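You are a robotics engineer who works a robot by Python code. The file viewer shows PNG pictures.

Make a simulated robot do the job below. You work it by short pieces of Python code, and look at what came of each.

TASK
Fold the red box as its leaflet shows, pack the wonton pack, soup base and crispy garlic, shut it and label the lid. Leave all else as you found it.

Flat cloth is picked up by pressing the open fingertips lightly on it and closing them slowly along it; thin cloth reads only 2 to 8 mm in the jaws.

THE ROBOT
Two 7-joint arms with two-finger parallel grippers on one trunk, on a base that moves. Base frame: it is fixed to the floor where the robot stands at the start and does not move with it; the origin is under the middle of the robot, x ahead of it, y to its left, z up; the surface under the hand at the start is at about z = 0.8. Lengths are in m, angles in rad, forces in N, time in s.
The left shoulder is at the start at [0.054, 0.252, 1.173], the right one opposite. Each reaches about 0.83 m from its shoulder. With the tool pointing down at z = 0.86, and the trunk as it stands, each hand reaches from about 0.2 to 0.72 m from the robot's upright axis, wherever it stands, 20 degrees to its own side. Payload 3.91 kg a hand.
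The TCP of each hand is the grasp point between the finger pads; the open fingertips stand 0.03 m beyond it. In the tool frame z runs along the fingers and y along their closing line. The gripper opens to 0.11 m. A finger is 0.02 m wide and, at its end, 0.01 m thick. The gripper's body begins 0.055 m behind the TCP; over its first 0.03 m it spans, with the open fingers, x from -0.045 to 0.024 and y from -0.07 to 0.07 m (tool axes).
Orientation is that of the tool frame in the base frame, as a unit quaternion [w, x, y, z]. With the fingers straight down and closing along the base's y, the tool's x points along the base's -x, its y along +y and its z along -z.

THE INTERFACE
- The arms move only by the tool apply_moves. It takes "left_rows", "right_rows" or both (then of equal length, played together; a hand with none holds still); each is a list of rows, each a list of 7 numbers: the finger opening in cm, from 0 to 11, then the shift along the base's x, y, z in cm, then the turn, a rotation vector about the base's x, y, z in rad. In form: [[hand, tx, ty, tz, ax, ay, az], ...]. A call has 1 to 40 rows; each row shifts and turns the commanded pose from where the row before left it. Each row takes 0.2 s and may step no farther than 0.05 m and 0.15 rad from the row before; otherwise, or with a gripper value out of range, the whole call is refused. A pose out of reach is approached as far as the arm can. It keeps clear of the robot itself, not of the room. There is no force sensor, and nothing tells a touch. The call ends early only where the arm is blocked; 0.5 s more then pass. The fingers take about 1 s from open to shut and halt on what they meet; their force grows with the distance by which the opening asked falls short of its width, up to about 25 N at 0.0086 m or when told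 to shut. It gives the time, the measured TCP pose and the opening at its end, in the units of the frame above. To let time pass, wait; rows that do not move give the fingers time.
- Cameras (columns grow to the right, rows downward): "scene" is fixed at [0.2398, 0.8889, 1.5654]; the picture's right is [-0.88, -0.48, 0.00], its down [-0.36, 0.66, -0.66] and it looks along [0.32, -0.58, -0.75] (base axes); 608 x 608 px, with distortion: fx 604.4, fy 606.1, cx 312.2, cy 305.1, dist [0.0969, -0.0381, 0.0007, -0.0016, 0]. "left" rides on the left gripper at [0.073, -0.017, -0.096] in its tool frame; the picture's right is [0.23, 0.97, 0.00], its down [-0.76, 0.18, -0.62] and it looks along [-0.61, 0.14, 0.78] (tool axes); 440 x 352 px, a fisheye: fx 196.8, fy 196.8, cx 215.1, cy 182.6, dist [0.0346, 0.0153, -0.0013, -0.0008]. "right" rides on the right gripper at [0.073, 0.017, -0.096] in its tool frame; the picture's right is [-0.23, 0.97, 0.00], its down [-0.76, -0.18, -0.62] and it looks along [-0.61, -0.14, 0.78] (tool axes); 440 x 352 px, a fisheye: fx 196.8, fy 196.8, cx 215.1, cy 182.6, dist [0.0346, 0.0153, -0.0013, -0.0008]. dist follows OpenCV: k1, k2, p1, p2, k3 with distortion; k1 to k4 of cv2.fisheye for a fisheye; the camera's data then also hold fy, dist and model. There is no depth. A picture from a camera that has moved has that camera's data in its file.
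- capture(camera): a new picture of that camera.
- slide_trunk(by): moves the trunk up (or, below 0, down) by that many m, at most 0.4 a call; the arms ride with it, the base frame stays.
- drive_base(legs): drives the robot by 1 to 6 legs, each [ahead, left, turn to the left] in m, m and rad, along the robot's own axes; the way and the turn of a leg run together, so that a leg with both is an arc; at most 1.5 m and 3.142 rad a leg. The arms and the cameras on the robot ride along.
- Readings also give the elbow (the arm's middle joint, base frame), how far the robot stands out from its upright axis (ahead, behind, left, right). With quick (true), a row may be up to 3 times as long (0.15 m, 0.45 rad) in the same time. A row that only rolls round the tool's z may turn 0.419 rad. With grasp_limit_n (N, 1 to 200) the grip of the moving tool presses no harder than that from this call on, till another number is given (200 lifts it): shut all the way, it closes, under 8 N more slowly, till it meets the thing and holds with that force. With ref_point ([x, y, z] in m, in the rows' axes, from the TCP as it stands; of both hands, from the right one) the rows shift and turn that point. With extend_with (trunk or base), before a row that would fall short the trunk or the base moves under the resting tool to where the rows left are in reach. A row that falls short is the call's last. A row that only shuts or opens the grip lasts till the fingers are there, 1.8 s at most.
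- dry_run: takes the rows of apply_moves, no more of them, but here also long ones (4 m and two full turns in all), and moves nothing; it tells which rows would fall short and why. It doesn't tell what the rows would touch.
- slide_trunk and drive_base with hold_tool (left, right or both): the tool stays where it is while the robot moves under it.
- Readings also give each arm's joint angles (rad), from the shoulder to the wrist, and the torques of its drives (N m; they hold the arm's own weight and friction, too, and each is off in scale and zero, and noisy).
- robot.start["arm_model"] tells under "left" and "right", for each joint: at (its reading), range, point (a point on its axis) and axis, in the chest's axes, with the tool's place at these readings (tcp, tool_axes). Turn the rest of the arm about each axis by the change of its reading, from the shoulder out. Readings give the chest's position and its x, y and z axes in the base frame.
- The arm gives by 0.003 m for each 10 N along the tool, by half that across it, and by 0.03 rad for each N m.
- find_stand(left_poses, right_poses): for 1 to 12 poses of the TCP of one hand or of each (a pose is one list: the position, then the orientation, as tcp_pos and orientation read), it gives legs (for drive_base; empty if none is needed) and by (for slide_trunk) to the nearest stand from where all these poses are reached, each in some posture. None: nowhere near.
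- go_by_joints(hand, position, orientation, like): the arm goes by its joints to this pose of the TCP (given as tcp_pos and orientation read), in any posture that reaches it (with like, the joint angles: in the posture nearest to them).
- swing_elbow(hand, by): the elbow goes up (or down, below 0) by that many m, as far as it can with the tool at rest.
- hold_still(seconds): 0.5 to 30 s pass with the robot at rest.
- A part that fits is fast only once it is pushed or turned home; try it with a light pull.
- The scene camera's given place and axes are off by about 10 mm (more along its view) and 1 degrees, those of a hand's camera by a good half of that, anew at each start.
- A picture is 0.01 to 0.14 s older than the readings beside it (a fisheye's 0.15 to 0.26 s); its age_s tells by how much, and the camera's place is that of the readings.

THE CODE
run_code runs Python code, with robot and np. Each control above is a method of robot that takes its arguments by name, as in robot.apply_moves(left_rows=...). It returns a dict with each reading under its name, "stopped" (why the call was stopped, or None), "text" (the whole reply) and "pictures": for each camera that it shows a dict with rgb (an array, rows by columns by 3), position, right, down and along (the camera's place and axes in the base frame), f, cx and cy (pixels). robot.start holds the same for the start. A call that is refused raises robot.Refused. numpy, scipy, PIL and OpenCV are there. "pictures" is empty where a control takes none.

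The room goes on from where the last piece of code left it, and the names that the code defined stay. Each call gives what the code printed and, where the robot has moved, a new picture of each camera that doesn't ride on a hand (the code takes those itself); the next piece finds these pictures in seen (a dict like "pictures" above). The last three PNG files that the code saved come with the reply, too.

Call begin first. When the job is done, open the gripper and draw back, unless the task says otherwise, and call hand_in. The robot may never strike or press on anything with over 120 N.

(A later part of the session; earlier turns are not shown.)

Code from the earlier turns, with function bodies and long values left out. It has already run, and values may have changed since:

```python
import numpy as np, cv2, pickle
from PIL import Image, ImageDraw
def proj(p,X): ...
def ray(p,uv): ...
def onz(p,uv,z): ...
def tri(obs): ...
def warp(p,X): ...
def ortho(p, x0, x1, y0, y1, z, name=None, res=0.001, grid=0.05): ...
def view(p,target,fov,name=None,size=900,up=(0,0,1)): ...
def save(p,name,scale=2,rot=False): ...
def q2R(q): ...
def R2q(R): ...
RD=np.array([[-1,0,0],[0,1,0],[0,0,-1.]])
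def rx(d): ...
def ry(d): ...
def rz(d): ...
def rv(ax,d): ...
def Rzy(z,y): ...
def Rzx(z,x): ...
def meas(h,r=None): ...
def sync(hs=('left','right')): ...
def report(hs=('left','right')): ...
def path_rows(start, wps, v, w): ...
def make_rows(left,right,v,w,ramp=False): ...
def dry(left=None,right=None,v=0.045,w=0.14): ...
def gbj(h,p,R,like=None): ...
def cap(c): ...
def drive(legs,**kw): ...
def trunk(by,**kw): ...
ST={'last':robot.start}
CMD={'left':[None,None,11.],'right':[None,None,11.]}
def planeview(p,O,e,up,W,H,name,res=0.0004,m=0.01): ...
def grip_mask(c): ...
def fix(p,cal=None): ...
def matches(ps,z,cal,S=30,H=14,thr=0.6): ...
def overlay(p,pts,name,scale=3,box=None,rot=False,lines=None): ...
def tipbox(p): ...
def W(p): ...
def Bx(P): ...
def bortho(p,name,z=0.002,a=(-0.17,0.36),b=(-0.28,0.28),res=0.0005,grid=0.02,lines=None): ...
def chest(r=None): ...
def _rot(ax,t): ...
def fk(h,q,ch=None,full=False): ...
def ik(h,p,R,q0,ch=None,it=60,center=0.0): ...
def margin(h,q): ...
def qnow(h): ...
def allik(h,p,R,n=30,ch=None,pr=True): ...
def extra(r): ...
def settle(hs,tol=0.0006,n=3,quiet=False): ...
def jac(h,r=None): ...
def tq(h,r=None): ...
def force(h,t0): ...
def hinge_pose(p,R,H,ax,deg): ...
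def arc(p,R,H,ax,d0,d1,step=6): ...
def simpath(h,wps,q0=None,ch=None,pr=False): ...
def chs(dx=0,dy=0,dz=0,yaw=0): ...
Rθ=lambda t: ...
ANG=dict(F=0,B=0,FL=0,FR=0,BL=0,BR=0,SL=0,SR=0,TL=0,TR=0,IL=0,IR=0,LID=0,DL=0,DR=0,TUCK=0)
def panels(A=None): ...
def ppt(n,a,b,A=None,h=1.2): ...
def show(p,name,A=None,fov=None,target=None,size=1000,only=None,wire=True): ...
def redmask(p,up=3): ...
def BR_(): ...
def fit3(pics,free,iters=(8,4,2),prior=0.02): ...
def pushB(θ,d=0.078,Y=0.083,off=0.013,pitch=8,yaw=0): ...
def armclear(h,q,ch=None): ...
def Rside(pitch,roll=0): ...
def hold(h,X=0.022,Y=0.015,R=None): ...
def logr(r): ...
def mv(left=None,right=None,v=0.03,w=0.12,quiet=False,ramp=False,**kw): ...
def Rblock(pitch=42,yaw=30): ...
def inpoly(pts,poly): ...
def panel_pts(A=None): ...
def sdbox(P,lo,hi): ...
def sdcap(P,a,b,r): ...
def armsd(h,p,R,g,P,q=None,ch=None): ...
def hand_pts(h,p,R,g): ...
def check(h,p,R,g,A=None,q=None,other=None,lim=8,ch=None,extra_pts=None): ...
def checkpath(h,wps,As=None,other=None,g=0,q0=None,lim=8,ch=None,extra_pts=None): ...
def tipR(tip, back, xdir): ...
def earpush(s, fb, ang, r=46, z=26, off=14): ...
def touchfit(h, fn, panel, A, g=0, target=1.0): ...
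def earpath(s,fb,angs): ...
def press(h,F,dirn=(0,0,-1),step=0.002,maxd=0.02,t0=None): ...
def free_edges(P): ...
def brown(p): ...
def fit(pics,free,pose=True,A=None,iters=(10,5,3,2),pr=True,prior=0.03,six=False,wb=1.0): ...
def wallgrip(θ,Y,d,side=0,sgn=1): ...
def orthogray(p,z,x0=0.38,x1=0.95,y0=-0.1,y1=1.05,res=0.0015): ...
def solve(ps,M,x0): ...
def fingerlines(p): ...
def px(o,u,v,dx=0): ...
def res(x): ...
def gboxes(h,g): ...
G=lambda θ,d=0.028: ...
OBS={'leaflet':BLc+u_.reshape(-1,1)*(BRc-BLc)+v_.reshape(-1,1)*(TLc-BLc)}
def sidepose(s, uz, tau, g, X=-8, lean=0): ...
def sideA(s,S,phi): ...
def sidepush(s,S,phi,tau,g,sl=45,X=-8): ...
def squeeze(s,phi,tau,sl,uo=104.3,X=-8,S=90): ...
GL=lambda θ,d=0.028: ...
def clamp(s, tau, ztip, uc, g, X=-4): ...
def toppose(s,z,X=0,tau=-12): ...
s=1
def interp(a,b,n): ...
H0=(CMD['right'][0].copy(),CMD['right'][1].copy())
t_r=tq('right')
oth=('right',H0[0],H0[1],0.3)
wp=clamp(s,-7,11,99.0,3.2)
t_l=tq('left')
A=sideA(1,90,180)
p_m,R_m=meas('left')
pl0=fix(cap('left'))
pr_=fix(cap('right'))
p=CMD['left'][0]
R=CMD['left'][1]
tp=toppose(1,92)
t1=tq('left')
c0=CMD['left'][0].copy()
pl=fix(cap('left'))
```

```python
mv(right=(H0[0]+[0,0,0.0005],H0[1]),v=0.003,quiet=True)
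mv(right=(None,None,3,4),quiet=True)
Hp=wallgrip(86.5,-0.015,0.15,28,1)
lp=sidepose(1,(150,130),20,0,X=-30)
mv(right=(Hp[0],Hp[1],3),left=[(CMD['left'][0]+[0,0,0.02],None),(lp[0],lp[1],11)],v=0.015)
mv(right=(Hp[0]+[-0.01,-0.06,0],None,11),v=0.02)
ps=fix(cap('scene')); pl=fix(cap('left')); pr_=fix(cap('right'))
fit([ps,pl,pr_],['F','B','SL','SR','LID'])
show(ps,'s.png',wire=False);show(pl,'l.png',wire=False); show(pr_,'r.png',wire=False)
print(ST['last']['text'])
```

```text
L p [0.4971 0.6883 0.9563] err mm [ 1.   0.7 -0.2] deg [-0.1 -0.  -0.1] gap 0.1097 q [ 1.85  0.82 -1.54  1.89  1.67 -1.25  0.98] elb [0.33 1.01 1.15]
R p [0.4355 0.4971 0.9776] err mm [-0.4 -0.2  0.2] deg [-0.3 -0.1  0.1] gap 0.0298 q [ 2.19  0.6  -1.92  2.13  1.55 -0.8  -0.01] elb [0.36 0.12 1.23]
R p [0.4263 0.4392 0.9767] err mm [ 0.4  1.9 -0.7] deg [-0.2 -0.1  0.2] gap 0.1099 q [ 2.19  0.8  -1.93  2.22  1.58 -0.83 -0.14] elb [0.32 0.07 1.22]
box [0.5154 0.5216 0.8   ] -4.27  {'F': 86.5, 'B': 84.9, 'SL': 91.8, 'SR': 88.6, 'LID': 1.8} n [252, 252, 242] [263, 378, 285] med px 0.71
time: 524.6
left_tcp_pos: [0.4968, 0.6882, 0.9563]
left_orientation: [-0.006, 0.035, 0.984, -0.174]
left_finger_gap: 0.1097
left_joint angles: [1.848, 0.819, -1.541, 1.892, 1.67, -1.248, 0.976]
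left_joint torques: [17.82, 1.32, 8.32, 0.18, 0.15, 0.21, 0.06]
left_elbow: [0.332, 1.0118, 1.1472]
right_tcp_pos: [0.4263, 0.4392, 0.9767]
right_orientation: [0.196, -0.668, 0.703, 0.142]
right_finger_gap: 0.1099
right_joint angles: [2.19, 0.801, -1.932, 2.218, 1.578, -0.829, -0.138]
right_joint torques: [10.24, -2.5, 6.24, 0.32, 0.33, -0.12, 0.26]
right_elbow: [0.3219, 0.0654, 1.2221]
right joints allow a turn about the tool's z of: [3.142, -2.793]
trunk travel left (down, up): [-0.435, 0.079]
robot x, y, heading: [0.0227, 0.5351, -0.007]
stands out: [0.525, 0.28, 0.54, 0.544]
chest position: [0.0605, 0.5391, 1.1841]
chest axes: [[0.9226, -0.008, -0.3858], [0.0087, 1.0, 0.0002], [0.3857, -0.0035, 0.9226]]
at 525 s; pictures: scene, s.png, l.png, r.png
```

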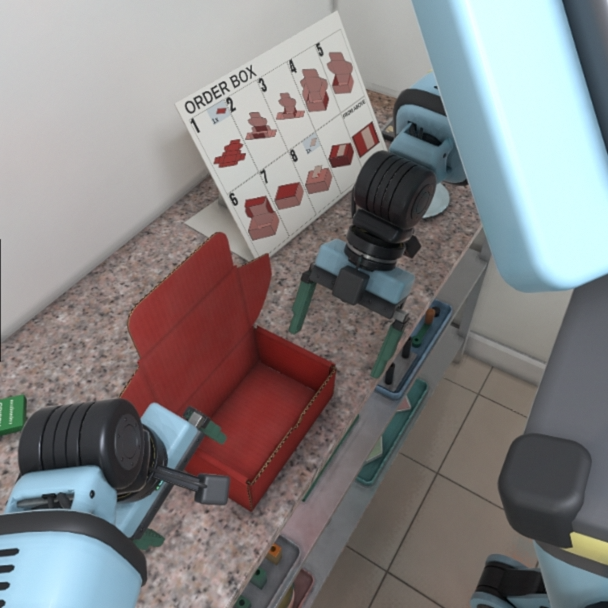

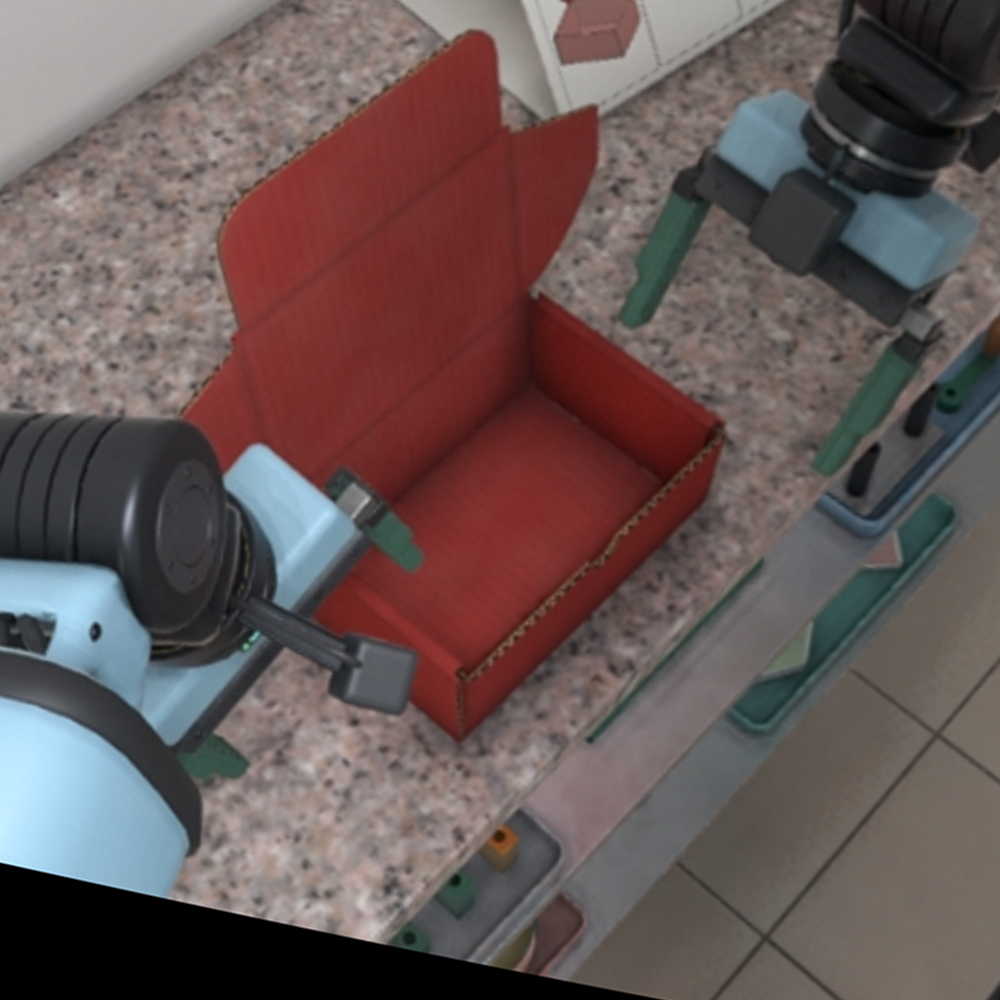

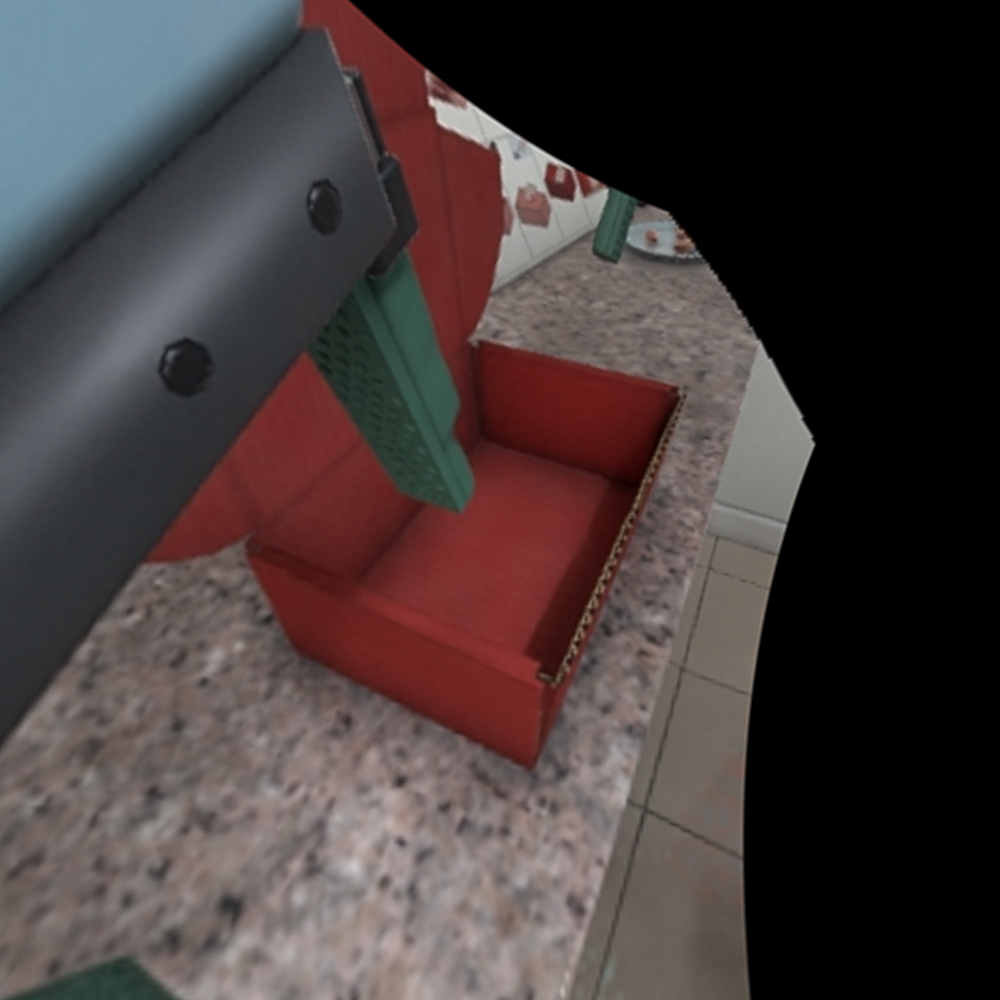

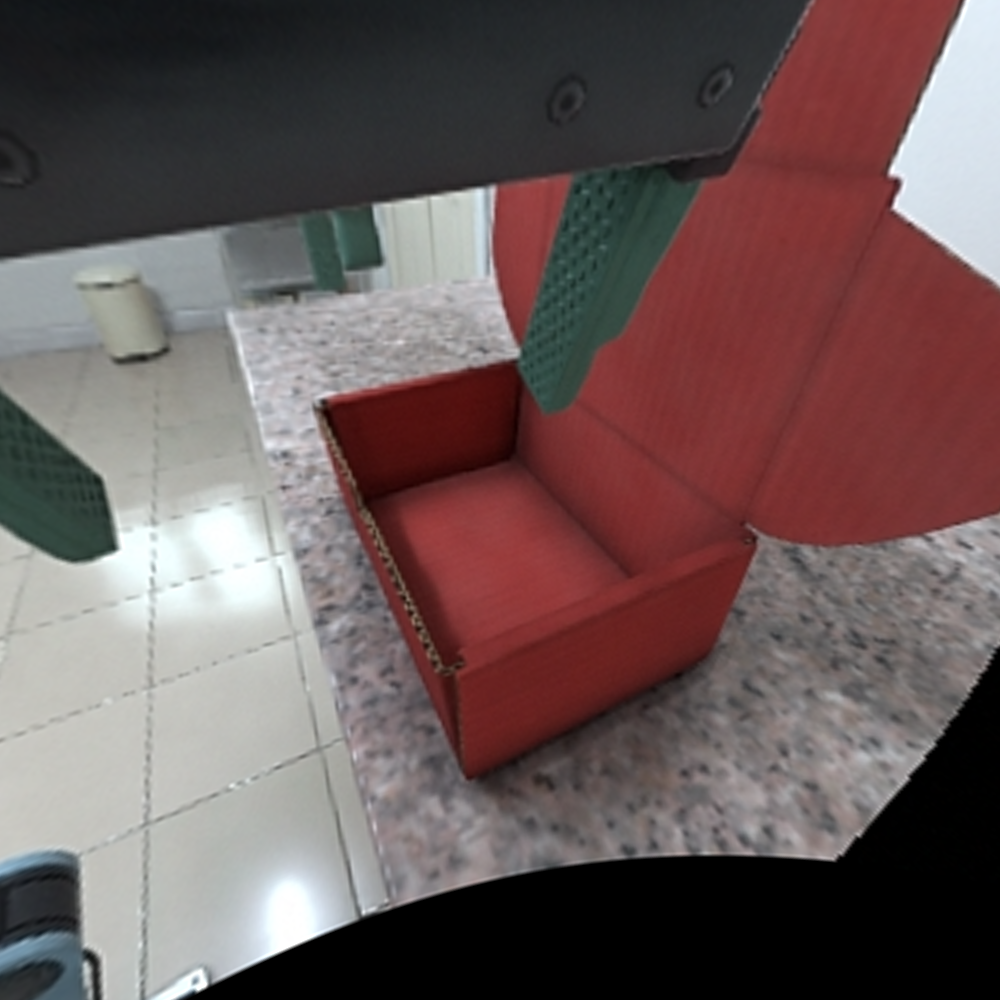

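```python
def manifold(h,p,R,q0,ch=None,step=0.12,n=25):
    q,e,a=ik(h,np.array(p,float),R,q0,ch)
    if e>0.001 or a>0.01: return []
    out=[q]
    for sg in (1,-1):
        qq=q.copy(); prev=None; seq=[]
        for i in range(n):
            P,Rt,pts,axs=fk(h,qq,ch,True); J=np.r_[np.cross(axs,P-pts).T,0.3*axs.T]; nv=np.linalg.svd(J)[2][-1]
            nv=nv*(sg*np.sign(nv[0]) if prev is None else np.sign(nv@prev)); prev=nv
            q2=qq+step*nv
            if margin(h,q2).min()<0.08: break
            qq,e,a=ik(h,np.array(p,float),R,q2,ch)
            if e>0.001: break
            seq.append(qq)
        out=out+seq if sg>0 else seq[::-1]+out
    return out
def showman(h,p,R,q0,ch=None,k=3):
    M=manifold(h,p,R,q0,ch)
    for q in M[::k]: print('  ',q.round(2),'m %.2f'%margin(h,q).min(),'elbow',fk(h,q,ch,True)[2][3].round(3))
    if not M: print('   none')
b=np.array(ST['last']['robot x, y, heading'])
def chb(x,y,hd=0,dz=0): return chs(x-ST['last']['robot x, y, heading'][0],y-ST['last']['robot x, y, heading'][1],dz,hd-np.degrees(ST['last']['robot x, y, heading'][2]))
q0=np.array([2.1,.3,-1.7,1.5,1.7,-1.5,1.2])
for y in (0.2,0.1):
    print('view, base y',y); showman('right',[0.47,-0.15,1.03],RD,q0,chb(0.02,y))
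RW=rz(-90)@RD; print('cam side',RW[:,0])
for y in (0.1,0.0):
  for R in (rz(-90)@RD,rz(90)@RD):
    print('wonton, base y',y,R[:,0].round(0)); showman('right',[0.615,-0.29,0.835],R,q0+[0,0,0,0,0,0,1.5*np.sign(R[1,0])],chb(0.02,y))
```

```text
view, base y 0.2
   [ 1.57  1.1  -0.93  1.95  1.5  -1.89  0.78] m 0.12 elbow [ 0.241 -0.334  1.125]
   [ 1.77  1.15 -1.2   1.95  1.57 -1.78  0.78] m 0.22 elbow [ 0.236 -0.34   1.156]
   [ 1.99  1.17 -1.46  1.95  1.63 -1.69  0.78] m 0.32 elbow [ 0.232 -0.343  1.183]
   [ 2.2   1.17 -1.73  1.95  1.68 -1.6   0.77] m 0.41 elbow [ 0.229 -0.343  1.209]
   [ 2.42  1.14 -1.99  1.95  1.74 -1.5   0.76] m 0.51 elbow [ 0.227 -0.34   1.236]
   [ 2.62  1.09 -2.25  1.95  1.81 -1.39  0.74] m 0.31 elbow [ 0.226 -0.332  1.268]
view, base y 0.1
   [ 1.65  0.88 -1.04  2.    1.5  -1.91  1.06] m 0.09 elbow [ 0.301 -0.388  1.119]
   [ 1.85  0.93 -1.29  2.    1.58 -1.77  1.06] m 0.23 elbow [ 0.297 -0.398  1.158]
   [ 2.05  0.95 -1.54  2.    1.66 -1.64  1.05] m 0.37 elbow [ 0.293 -0.401  1.196]
   [ 2.26  0.94 -1.79  2.    1.73 -1.51  1.04] m 0.49 elbow [ 0.288 -0.399  1.233]
   [ 2.46  0.89 -2.04  2.    1.81 -1.38  1.01] m 0.51 elbow [ 0.284 -0.391  1.272]
   [ 2.64  0.81 -2.28  2.    1.91 -1.23  0.96] m 0.28 elbow [ 0.28  -0.375  1.313]
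cam side [-0.  1.  0.]
wonton, base y 0.1 [-0.  1.  0.]
   [ 1.16  0.17  0.2   1.1  -0.02 -1.88  1.3 ] m 0.13 elbow [ 0.324 -0.211  0.961]
   [ 1.15  0.29 -0.    1.1   0.22 -1.86  1.44] m 0.14 elbow [ 0.316 -0.243  0.964]
   [ 1.16  0.41 -0.21  1.1   0.45 -1.82  1.56] m 0.19 elbow [ 0.311 -0.274  0.975]
   [ 1.21  0.52 -0.44  1.1   0.68 -1.75  1.67] m 0.25 elbow [ 0.308 -0.302  0.992]
   [ 1.28  0.62 -0.67  1.1   0.88 -1.67  1.76] m 0.34 elbow [ 0.309 -0.325  1.015]
   [ 1.38  0.69 -0.93  1.1   1.07 -1.57  1.83] m 0.44 elbow [ 0.311 -0.342  1.041]
   [ 1.5   0.74 -1.19  1.1   1.25 -1.46  1.87] m 0.54 elbow [ 0.316 -0.353  1.068]
   [ 1.63  0.77 -1.46  1.1   1.41 -1.36  1.9 ] m 0.65 elbow [ 0.322 -0.358  1.095]
   [ 1.77  0.77 -1.72  1.1   1.58 -1.25  1.91] m 0.76 elbow [ 0.33  -0.358  1.121]
   [ 1.9   0.74 -1.99  1.1   1.75 -1.14  1.9 ] m 0.58 elbow [ 0.339 -0.352  1.148]
   [ 2.02  0.69 -2.24  1.1   1.94 -1.04  1.86] m 0.32 elbow [ 0.349 -0.341  1.172]
   [ 2.11  0.61 -2.48  1.1   2.15 -0.94  1.8 ] m 0.09 elbow [ 0.359 -0.324  1.194]
wonton, base y 0.1 [-0. -1.  0.]
   [ 1.16  0.17  0.2   1.1  -0.02 -1.88 -1.84] m 0.13 elbow [ 0.324 -0.21   0.961]
   [ 1.15  0.29 -0.    1.1   0.22 -1.86 -1.71] m 0.14 elbow [ 0.316 -0.243  0.964]
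   [ 1.16  0.41 -0.21  1.1   0.45 -1.82 -1.58] m 0.19 elbow [ 0.311 -0.274  0.975]
   [ 1.21  0.52 -0.43  1.1   0.67 -1.75 -1.47] m 0.25 elbow [ 0.308 -0.302  0.992]
   [ 1.28  0.61 -0.67  1.1   0.88 -1.67 -1.38] m 0.34 elbow [ 0.308 -0.325  1.015]
   [ 1.38  0.69 -0.92  1.1   1.07 -1.57 -1.32] m 0.44 elbow [ 0.311 -0.342  1.04 ]
   [ 1.5   0.74 -1.19  1.1   1.24 -1.46 -1.27] m 0.54 elbow [ 0.316 -0.353  1.067]
   [ 1.63  0.77 -1.45  1.1   1.41 -1.36 -1.24] m 0.65 elbow [ 0.322 -0.358  1.094]
   [ 1.77  0.77 -1.72  1.1   1.57 -1.25 -1.23] m 0.76 elbow [ 0.33  -0.358  1.121]
   [ 1.9   0.74 -1.98  1.1   1.75 -1.14 -1.24] m 0.58 elbow [ 0.339 -0.352  1.147]
   [ 2.02  0.69 -2.24  1.1   1.94 -1.04 -1.28] m 0.33 elbow [ 0.348 -0.341  1.172]
   [ 2.11  0.61 -2.48  1.1   2.15 -0.94 -1.34] m 0.09 elbow [ 0.359 -0.324  1.194]
wonton, base y 0.0 [-0.  1.  0.]
   [ 1.12  0.1  -0.02  1.2   0.09 -1.92  1.55] m 0.08 elbow [ 0.317 -0.281  0.947]
   [ 1.13  0.22 -0.21  1.2   0.33 -1.9   1.69] m 0.11 elbow [ 0.316 -0.316  0.954]
   [ 1.17  0.34 -0.42  1.2   0.55 -1.84  1.82] m 0.17 elbow [ 0.317 -0.349  0.969]
   [ 1.24  0.45 -0.64  1.2   0.76 -1.75  1.93] m 0.25 elbow [ 0.321 -0.378  0.99 ]
   [ 1.34  0.54 -0.88  1.2   0.96 -1.65  2.02] m 0.35 elbow [ 0.327 -0.4    1.017]
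   [ 1.46  0.61 -1.13  1.2   1.14 -1.54  2.08] m 0.46 elbow [ 0.334 -0.416  1.046]
   [ 1.59  0.64 -1.38  1.2   1.31 -1.43  2.12] m 0.58 elbow [ 0.342 -0.424  1.077]
   [ 1.73  0.65 -1.64  1.2   1.47 -1.31  2.15] m 0.70 elbow [ 0.351 -0.425  1.109]
   [ 1.87  0.63 -1.9   1.2   1.64 -1.18  2.15] m 0.66 elbow [ 0.36  -0.42   1.139]
   [ 2.    0.58 -2.15  1.2   1.82 -1.06  2.13] m 0.42 elbow [ 0.369 -0.408  1.169]
   [ 2.1   0.5  -2.38  1.2   2.02 -0.94  2.07] m 0.18 elbow [ 0.378 -0.39   1.195]
wonton, base y 0.0 [-0. -1.  0.]
   [ 1.12  0.1  -0.02  1.2   0.09 -1.92 -1.59] m 0.08 elbow [ 0.317 -0.28   0.947]
   [ 1.13  0.22 -0.21  1.2   0.32 -1.9  -1.45] m 0.11 elbow [ 0.316 -0.315  0.954]
   [ 1.17  0.34 -0.42  1.2   0.55 -1.84 -1.33] m 0.17 elbow [ 0.317 -0.348  0.968]
   [ 1.24  0.45 -0.64  1.2   0.76 -1.76 -1.21] m 0.25 elbow [ 0.321 -0.377  0.99 ]
   [ 1.34  0.54 -0.87  1.2   0.96 -1.66 -1.13] m 0.35 elbow [ 0.327 -0.4    1.016]
   [ 1.45  0.61 -1.12  1.2   1.14 -1.54 -1.06] m 0.46 elbow [ 0.334 -0.415  1.046]
   [ 1.59  0.64 -1.38  1.2   1.3  -1.43 -1.02] m 0.58 elbow [ 0.342 -0.424  1.077]
   [ 1.73  0.65 -1.64  1.2   1.47 -1.31 -1.  ] m 0.70 elbow [ 0.35  -0.425  1.108]
   [ 1.87  0.63 -1.9   1.2   1.64 -1.18 -0.99] m 0.67 elbow [ 0.36  -0.42   1.139]
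   [ 2.    0.58 -2.15  1.2   1.82 -1.06 -1.02] m 0.42 elbow [ 0.369 -0.408  1.168]
   [ 2.1   0.5  -2.38  1.2   2.02 -0.94 -1.07] m 0.18 elbow [ 0.378 -0.39   1.195]
at 525 s; pictures: none, as the robot has not moved
```

```python
bx,by,_=ST['last']['robot x, y, heading']
Lt=(np.array([bx+0.40,by+0.14,1.03]),rx(-15)@RD,11); Rt=(np.array([bx+0.43,by-0.17,1.03]),rx(10)@RD,11)
checkpath('left',interp(CMD['left'][:2],Lt[:2],4),g=11); checkpath('right',interp(CMD['right'][:2],Rt[:2],5),g=11)
mv(left=[(CMD['left'][0]+[0,0,0.03],None),Lt],right=[(CMD['right'][0]+[0,-0.02,0.03],None),Rt],v=0.03)
drive([[0,-0.30,0]])
ps=fix(cap('scene')); pr_=fix(cap('right')); save(pr_,'r.png',2.5)
```

```text
0 q [ 1.9  0.8 -1.5  2.   1.6 -1.3  1.1] m 0.54  []
1 q [ 1.9  0.8 -1.5  2.1  1.7 -1.3  1.2] m 0.46  []
2 q [ 1.9  0.8 -1.5  2.1  1.7 -1.4  1.3] m 0.39  []
3 q [ 2.   0.8 -1.4  2.2  1.7 -1.4  1.4] m 0.33  []
0 q [ 2.1  0.8 -1.7  2.2  1.5 -1.   0.2] m 0.29  []
1 q [ 2.   0.9 -1.6  2.2  1.5 -1.2  0.4] m 0.31  []
2 q [ 2.   0.9 -1.6  2.2  1.6 -1.3  0.7] m 0.34  []
3 q [ 2.   0.8 -1.5  2.1  1.6 -1.4  1. ] m 0.39  []
4 q [ 2.   0.8 -1.5  2.1  1.7 -1.5  1.2] m 0.45  []
L p [0.4245 0.6763 1.0291] err mm [ 1.8  1.2 -0.9] deg [-0.2  0.4 -0.2] gap 0.1097 q [ 2.01  0.85 -1.51  2.17  1.72 -1.37  1.33] elb [0.32 1.02 1.19]
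R p [0.4529 0.3662 1.0293] err mm [ 0.2  1.1 -0.7] deg [-0.  -0.1 -0.1] gap 0.1099 q [ 2.44  0.78 -2.01  2.06  1.89 -1.18  1.15] elb [0.31 0.07 1.28]
None [0.024, 0.231, -0.017] [0.476, 0.28, 0.548, 0.541]
L p [0.4218 0.3709 1.0285] err mm [0. 0. 0.] deg [0. 0. 0.] gap 0.1097 q [ 2.01  0.85 -1.51  2.17  1.72 -1.37  1.33] elb [0.32 0.71 1.19]
R p [0.4476 0.0597 1.029 ] err mm [0. 0. 0.] deg [0. 0. 0.] gap 0.1099 q [ 2.44  0.78 -2.01  2.06  1.89 -1.17  1.14] elb [ 0.3  -0.24  1.28]
at 531 s; pictures: scene, r.png
```

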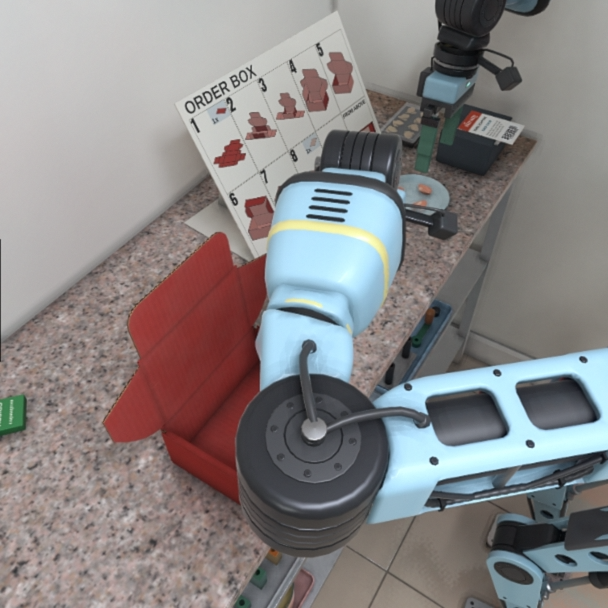

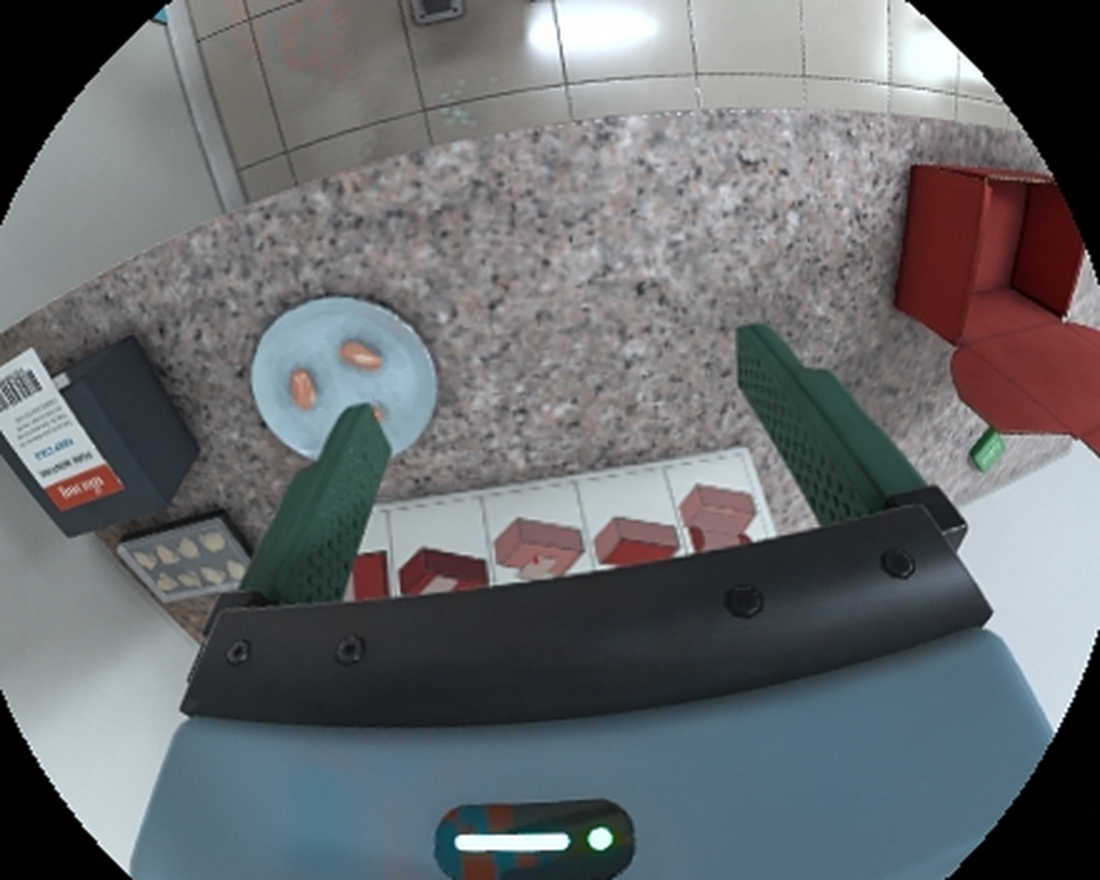

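```python
def wallclear(h,q,ch=None):
    P=fk(h,q,ch,True)[2]; return P[3]
def aim(p,target,xdir): 
    p=np.array(p,float); return p,Rzx(np.array(target,float)-p,xdir)
def go_check(h,wps,g=11,n=4,ch=None,q=None,cur=None):
    cur=cur or (CMD[h][0],CMD[h][1]); q=qnow(h) if q is None else q; ymin=9
    for wp in wps:
        for p,R in interp(cur,wp,n):
            q,e_,a_=ik(h,p,R,q,ch,center=0.1); el=fk(h,q,ch,True)[2][3]; hp=hand_pts(h,p,R,g)
            c=check(h,p,R,g,None,q,None,12,ch,OBS)
        print(p.round(3),'q',q.round(1),'m %.2f'%margin(h,q).min(),'ERR %.3f'%e_ if e_>0.002 else '','elb',el.round(2),'hand ymin %.3f'%hp[:,1].min(),c); cur=wp
    return q
V1=aim([0.54,-0.15,1.04],[0.78,-0.30,0.80],[-1,0.3,0]); V2=aim([0.62,-0.26,1.03],[0.82,-0.33,0.80],[-1,0.3,0])
go_check('right',[V1,V2])
mv(right=V1+(11,),v=0.03); settle('right',quiet=True)
pa=fix(cap('right')); save(pa,'r.png',2.5,rot=True)
```

```text
[ 0.54 -0.15  1.04] q [ 2.   1.2 -1.6  2.2  0.7 -1.5  1.2] m 0.33  elb [ 0.23 -0.32  1.18] hand ymin -0.222 []
[ 0.62 -0.26  1.03] q [ 1.8  1.2 -1.3  1.7  0.9 -1.1  0.8] m 0.83  elb [ 0.21 -0.32  1.16] hand ymin -0.331 []
R p [ 0.5393 -0.1488  1.0385] err mm [-0.7  1.2 -1.5] deg [0.2 0.1 0.1] gap 0.1099 q [ 2.42  1.1  -2.14  2.19  0.76 -1.4   1.35] elb [ 0.23 -0.31  1.24]
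at 535 s; pictures: scene, r.png
```

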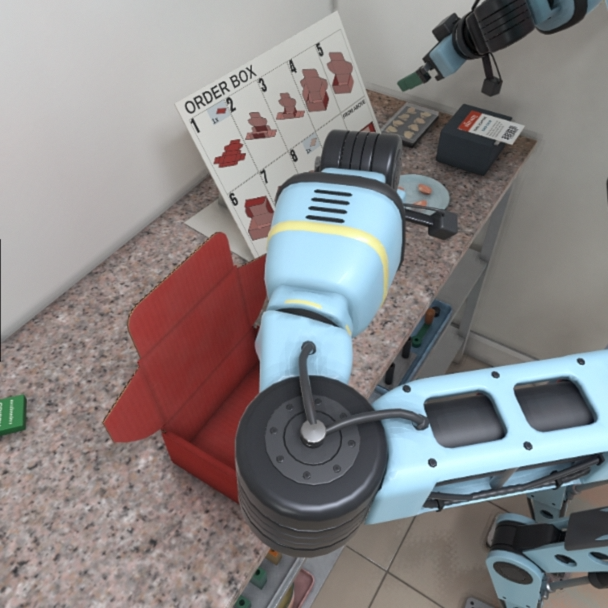

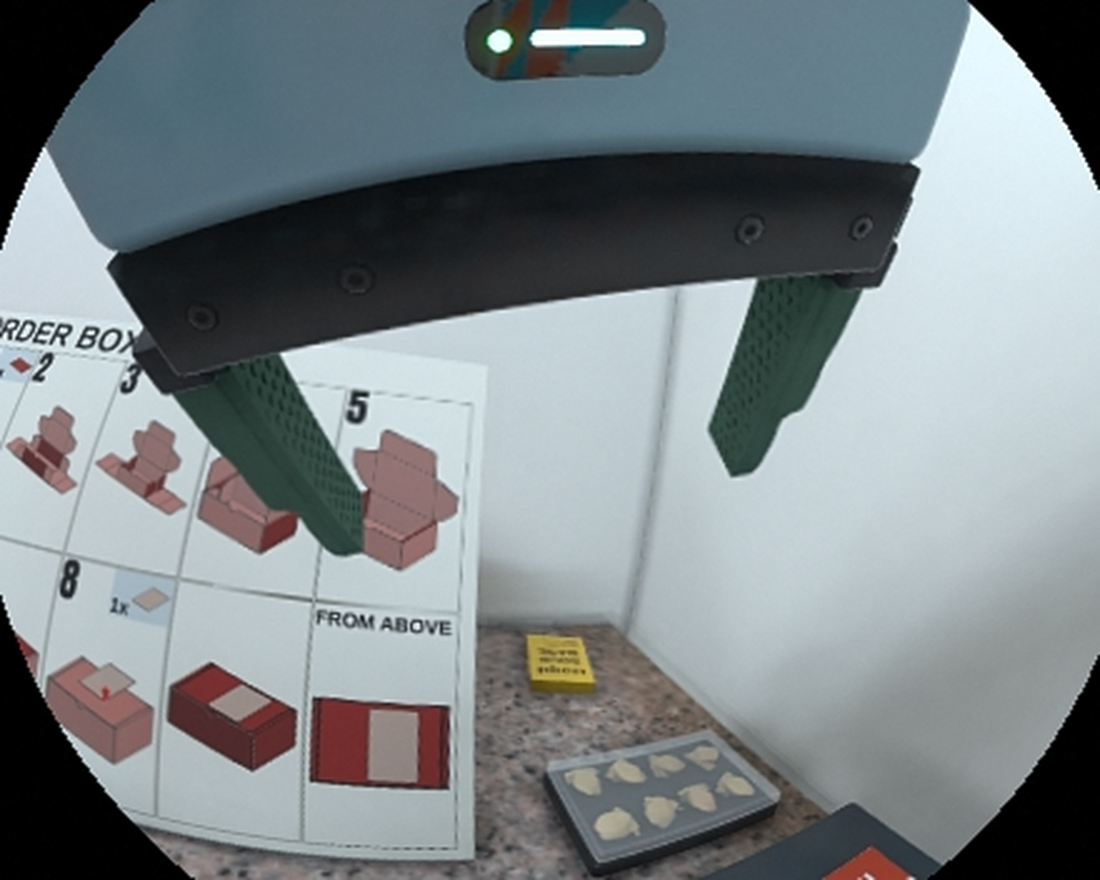

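```python
V2=aim([0.66,-0.27,1.00],[0.84,-0.31,0.80],[-1,0.2,0]); V3=aim([0.57,-0.25,1.00],[0.66,-0.29,0.80],[-1,0.0,0]); V4=aim([0.47,-0.22,1.03],[0.52,-0.29,0.80],[-1,0.0,0])
go_check('right',[V2,V3,V4])
```

```text
[ 0.66 -0.27  1.  ] q [ 1.8  1.1 -1.4  1.5  1.1 -0.9  0.7] m 1.03  elb [ 0.23 -0.31  1.15] hand ymin -0.339 []
[ 0.57 -0.25  1.  ] q [ 1.8  1.2 -1.3  1.7  1.2 -1.3  0.5] m 0.67  elb [ 0.21 -0.33  1.15] hand ymin -0.320 []
[ 0.47 -0.22  1.03] q [ 1.9  1.3 -1.4  2.   1.2 -1.7  0.6] m 0.30  elb [ 0.18 -0.34  1.17] hand ymin -0.291 []
at 535 s; pictures: none, as the robot has not moved
```

```python
def rightext(): 
    r=ST['last']; return round(r['robot x, y, heading'][1]-r['stands out'][3],3)
print(rightext())
mv(right=V2+(11,),v=0.025); settle('right',quiet=True); pb=fix(cap('right')); print(rightext())
mv(right=V3+(11,),v=0.025); settle('right',quiet=True); pc=fix(cap('right')); print(rightext())
ortho(pb,0.5,1.0,-0.52,-0.1,0.8,'o1.png',res=0.0005); ortho(pc,0.3,0.8,-0.52,-0.1,0.8,'o2.png',res=0.0005); save(pc,'r.png',2.5,rot=True)
```

```text
-0.382
R p [ 0.661  -0.2707  1.0026] err mm [ 1.  -0.7  2.6] deg [-0.2  0.3  0. ] gap 0.1099 q [ 2.25  1.09 -2.08  1.47  1.19 -0.73  0.79] elb [ 0.24 -0.3   1.21]
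-0.374
R p [ 0.5701 -0.2507  0.9999] err mm [ 0.1 -0.7 -0.1] deg [-0.   0.4 -0.2] gap 0.1099 q [ 2.37  1.19 -2.12  1.7   1.31 -1.11  0.53] elb [ 0.21 -0.32  1.23]
-0.393
at 542 s; pictures: scene, o1.png, o2.png, r.png
```

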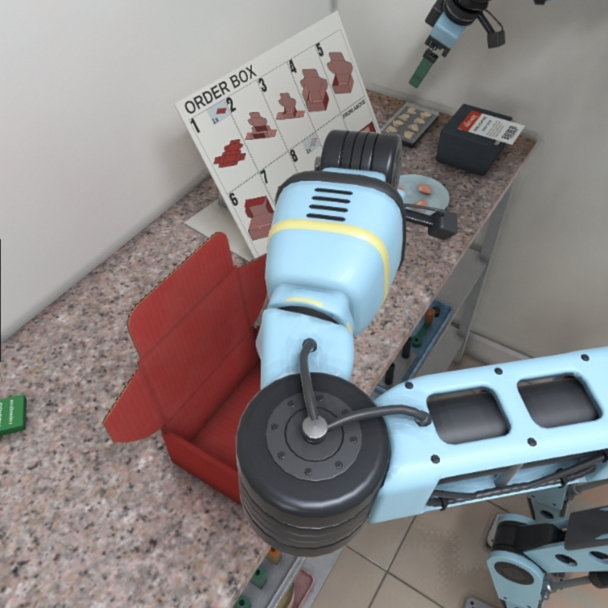

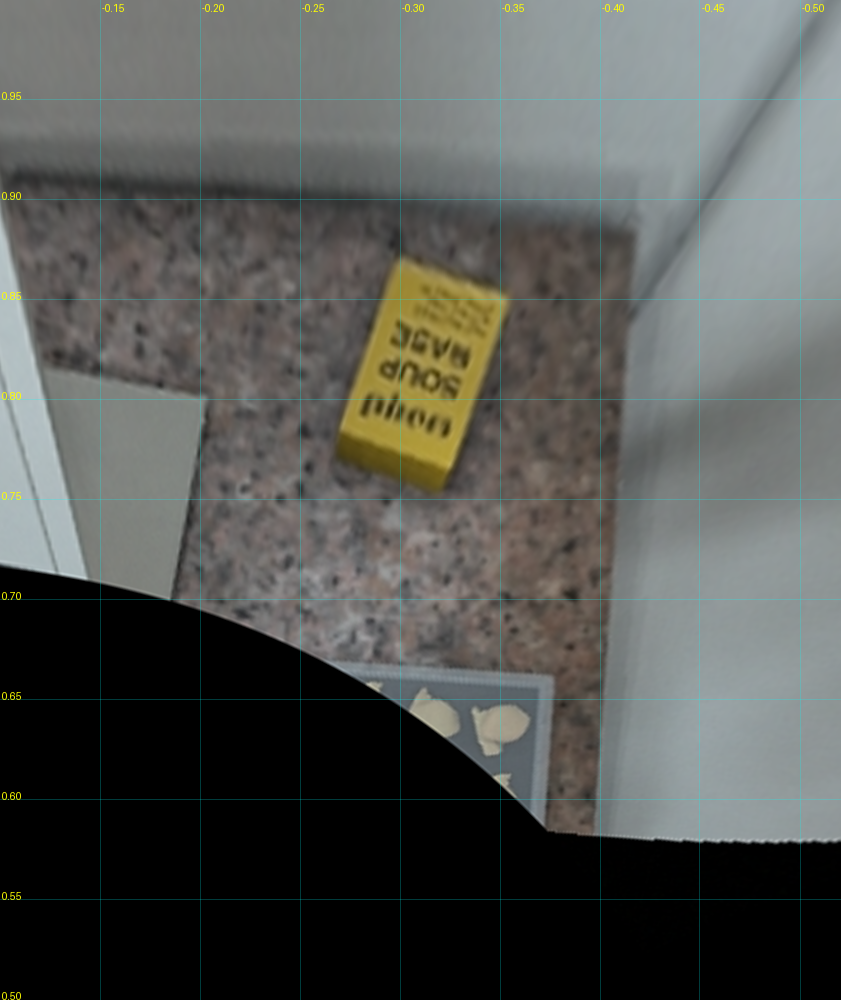

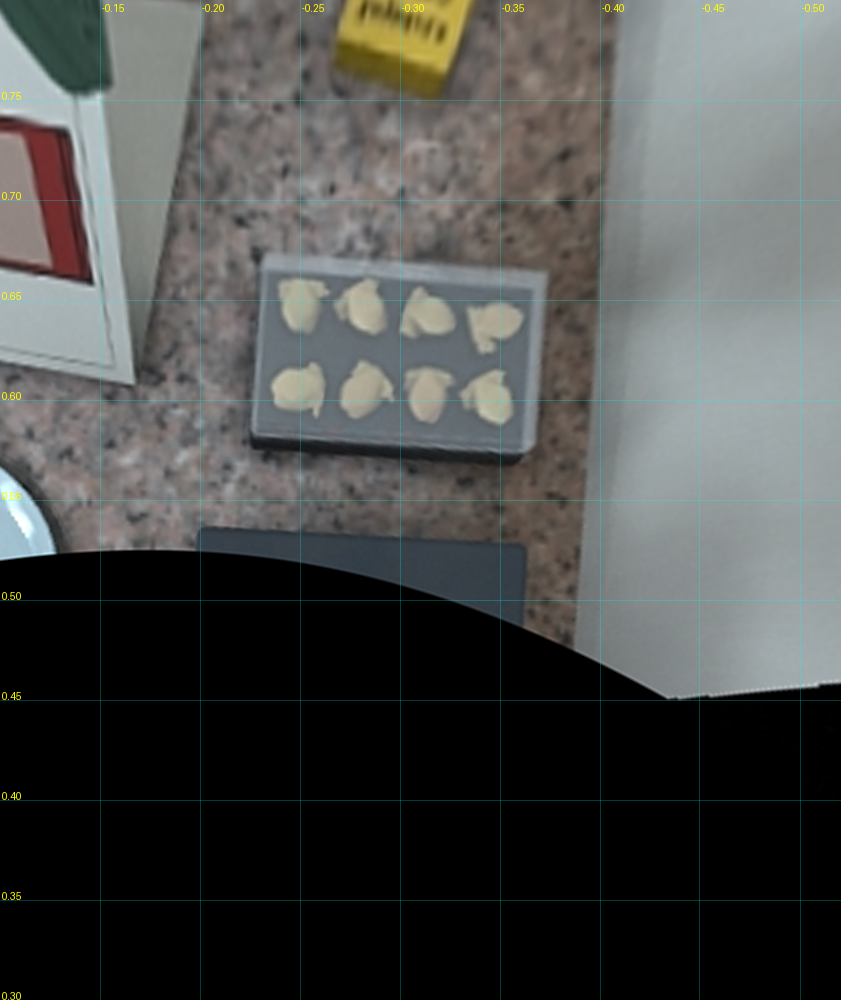

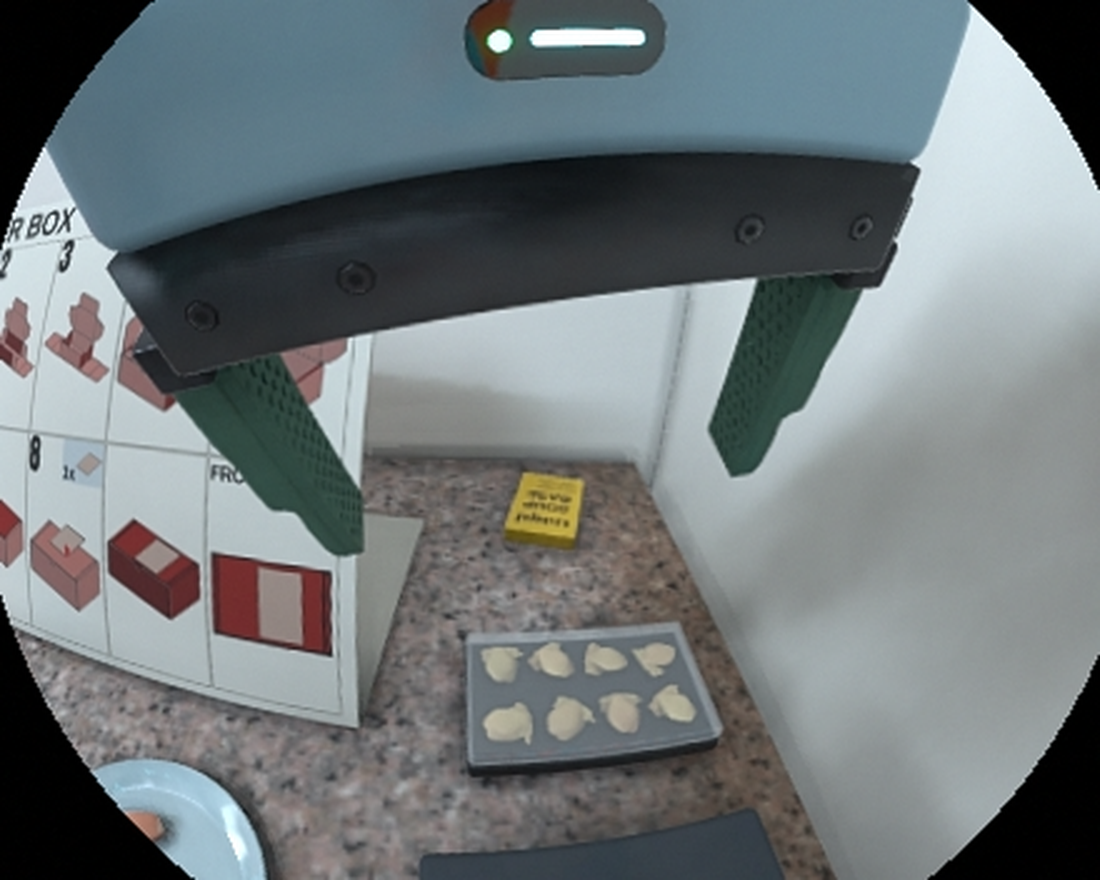

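```python
def multi(pics,target,size_m,name,px=500):
    vs=[]
    for p in pics:
        d=np.linalg.norm(np.array(target)-p['position']); vs.append(view(p,target,2*np.degrees(np.arctan(size_m/2/d)),size=px,up=(0,0,1) if abs((np.array(target)-p['position'])[2]/d)<0.95 else (1,0,0)))
    im=Image.fromarray(np.concatenate([v['rgb'] for v in vs],1)); dr=ImageDraw.Draw(im,'RGBA')
    for k in range(len(vs)):
        for t in range(0,px,50):
            dr.line([(k*px+t,0),(k*px+t,px)],fill=(0,255,255,40)); dr.text((k*px+t+2,2),str(t),fill=(255,255,0,255))
            dr.line([(k*px,t),(k*px+px,t)],fill=(0,255,255,40)); dr.text((k*px+2,t+2),str(t),fill=(255,255,0,255))
    im.save(name); return vs
vw=multi([pa,pc],[0.615,-0.295,0.81],0.19,'w.png',700); vs_=multi([pa,pb,pc],[0.80,-0.305,0.81],0.13,'s.png',500)
for p,uv in ((pa,[(440-678/2.5,352-300/2.5),(440-628/2.5,352-610/2.5)]),(pc,[(440-688/2.5,352-300/2.5),(440-655/2.5,352-480/2.5)])):
    print(p['position'].round(3),[np.degrees(np.arctan2(*ray(p,u)[0][1::-1])).round(1) for u in uv])
print(pb['position'].round(3),np.degrees(np.arctan2(-0.416-pb['position'][1],0.84-pb['position'][0])))
```

```text
[ 0.429 -0.104  1.045] [np.float64(-36.9), np.float64(-36.2)]
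[ 0.464 -0.226  1.051] [np.float64(-27.4), np.float64(-27.4)]
[ 0.548 -0.234  1.02 ] -31.950147095722972
at 542 s; pictures: w.png, s.png
```

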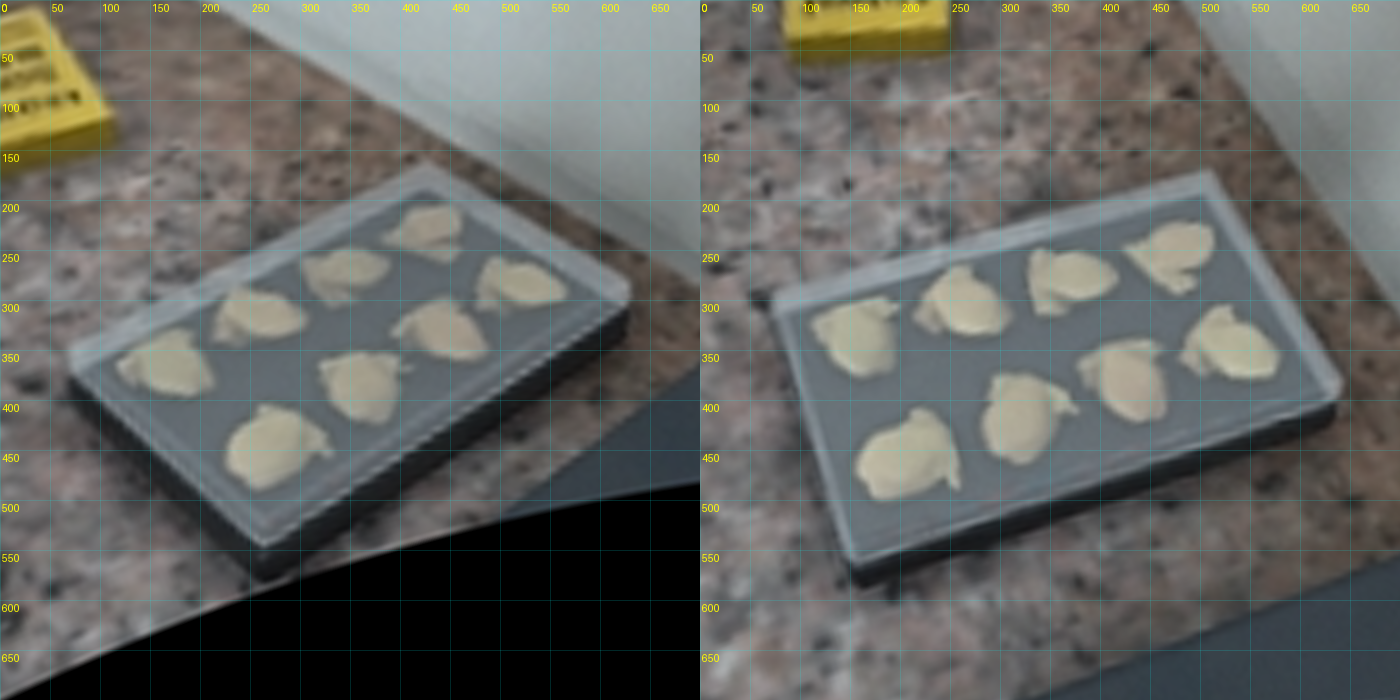

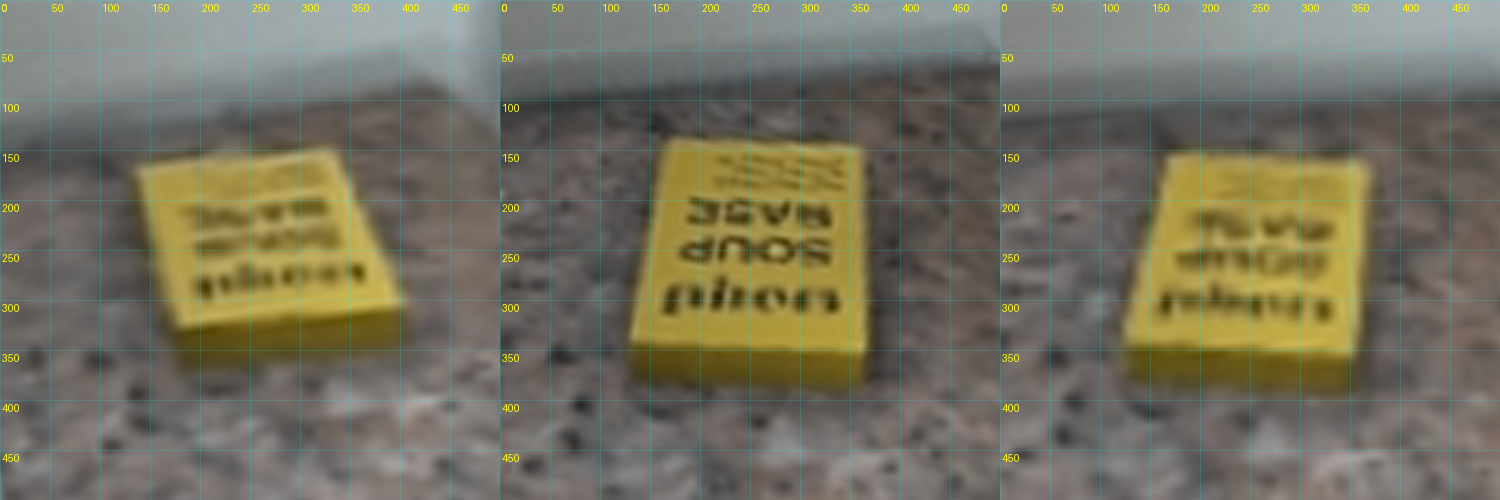

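```python
print('wonton')
WT=[]
for a,b in [((68,352),(72,293)),((428,163),(510,172)),((631,288),(642,381)),((263,520),(153,551))]:
    X,e=tri([(vw[0],a),(vw[1],b)]); WT.append(X); print(X.round(4),np.round(e,1))
for v,uv in ((vw[0],(265,581)),(vw[1],(163,589)),(vw[1],(636,416)),(vw[0],(628,330)),(vw[0],(74,397))): print('bottom',onz(v,uv,0.8).round(4))
print('soup'); SB=[]
for a,b,c in [((135,167),(167,138),(169,153)),((334,150),(365,148),(372,164)),((406,302),(367,351),(355,353)),((177,327),(129,342),(122,346))]:
    X,e=tri([(vs_[0],a),(vs_[1],b),(vs_[2],c)]); SB.append(X); print(X.round(4),np.round(e,1),onz(vs_[1],b,0.812).round(4))
for uv in ((132,378),(364,388)): print('bottom',onz(vs_[1],uv,0.8).round(4))
A_=np.array([[np.cos(np.radians(-36.5)),-np.cos(np.radians(-27.4))],[np.sin(np.radians(-36.5)),-np.sin(np.radians(-27.4))]]); t=np.linalg.solve(A_,(pc['position']-pa['position'])[:2]); print('wall corner',pa['position'][:2]+t[0]*A_[:,0])
```

```text
wonton
[ 0.6518 -0.2314  0.8266] [1.2 1.2]
[ 0.6411 -0.3561  0.8287] [3.1 3.3]
[ 0.5664 -0.3528  0.8257] [0.5 0.5]
[ 0.5739 -0.2271  0.8279] [5.5 5.3]
bottom [ 0.5798 -0.2302  0.8   ]
bottom [ 0.5756 -0.2266  0.8   ]
bottom [ 0.5693 -0.3594  0.8   ]
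bottom [ 0.5717 -0.3652  0.8   ]
bottom [ 0.6632 -0.2369  0.8   ]
soup
[ 0.8431 -0.2926  0.8177] [1.4 5.5 6.9] [ 0.8539 -0.2953  0.812 ]
[ 0.8233 -0.3445  0.8186] [3.9 2.6 6.4] [ 0.8335 -0.3486  0.812 ]
[ 0.7448 -0.317   0.8191] [2.6 6.3 8.5] [ 0.7537 -0.3205  0.812 ]
[ 0.7644 -0.266   0.8162] [ 3.3  8.9 11.8] [ 0.7719 -0.2674  0.812 ]
bottom [ 0.772  -0.2674  0.8   ]
bottom [ 0.7536 -0.3204  0.8   ]
wall corner [ 0.89678339 -0.45039529]
at 542 s; pictures: none, as the robot has not moved
```

```python
def boxpts(c,size,yaw,step=0.01):
    g=np.stack(np.meshgrid(*[np.linspace(-s_/2,s_/2,max(2,int(s_/step)+1)) for s_ in size]),-1).reshape(-1,3); return np.array(c)+g@rz(yaw).T
OBS['printer']=boxpts([0.45,-0.265,0.85],[0.13,0.12,0.10],-3.1)
xs,zs=np.meshgrid(np.arange(-0.1,0.9,0.02),np.arange(0.8,1.5,0.02)); OBS['rwall']=np.c_[xs.ravel(),-0.45+(0.897-xs.ravel())*0.055,zs.ravel()]
ys,zs=np.meshgrid(np.arange(-0.45,1.0,0.02),np.arange(0.8,1.4,0.02)); OBS['bwall']=np.c_[0.897+(ys.ravel()+0.45)*0.055,ys.ravel(),zs.ravel()]
RWg=rz(90-3.3)@RD; print('camera side',RWg[:,0].round(2))
G=np.array([0.612,-0.295,0.836])
q=go_check('right',[(np.array([0.60,-0.27,1.0]),rz(45)@RD),(G+[0,0,0.12],RWg),(G,RWg)])
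mv(right=[(np.array([0.60,-0.265,1.0]),rz(45)@RD,11)],v=0.02,w=0.1); print(rightext())
mv(right=[(G+[0,0,0.11],RWg,11)],v=0.02,w=0.1); settle('right'); print(rightext())
pd_=fix(cap('right'))
ortho(pd_,0.50,0.72,-0.40,-0.18,0.824,'o1.png',res=0.00025,grid=0.02); ortho(pc,0.50,0.72,-0.40,-0.18,0.824,'o2.png',res=0.00025,grid=0.02); save(pd_,'r.png',2.5,rot=True)
```

```text
camera side [-0.06 -1.    0.  ]
[ 0.6  -0.27  1.  ] q [ 2.   0.9 -1.6  1.   1.6 -1.6 -0.7] m 0.41  elb [ 0.29 -0.27  1.18] hand ymin -0.342 []
[ 0.612 -0.295  0.956] q [ 1.9  0.9 -1.5  0.8  1.5 -1.5 -1.5] m 0.47  elb [ 0.31 -0.26  1.16] hand ymin -0.395 []
[ 0.612 -0.295  0.836] q [ 1.6  0.7 -1.4  0.6  1.4 -1.4 -1.6] m 0.60  elb [ 0.32 -0.23  1.1 ] hand ymin -0.395 ['table 6']
R p [ 0.6005 -0.2623  0.9965] err mm [ 0.5  2.7 -3.5] deg [0.2 0.2 0. ] gap 0.1099 q [ 2.22  0.89 -2.04  1.06  1.85 -1.43 -0.69] elb [ 0.29 -0.26  1.23]
-0.336
R p [ 0.6118 -0.2944  0.9424] err mm [-0.2  0.6 -3.6] deg [ 0.1  0.2 -0.3] gap 0.1099 q [ 2.05  0.83 -1.98  0.83  1.85 -1.37 -1.56] elb [ 0.31 -0.25  1.19]
R p [ 0.6118 -0.2934  0.9457] err mm [-0.2  1.6 -0.3] deg [ 0.2 -0.   0.1] gap 0.1099 q [ 2.05  0.83 -1.97  0.83  1.85 -1.37 -1.57] elb [ 0.32 -0.25  1.19]
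-0.388
at 548 s; pictures: scene, o1.png, o2.png, r.png
```

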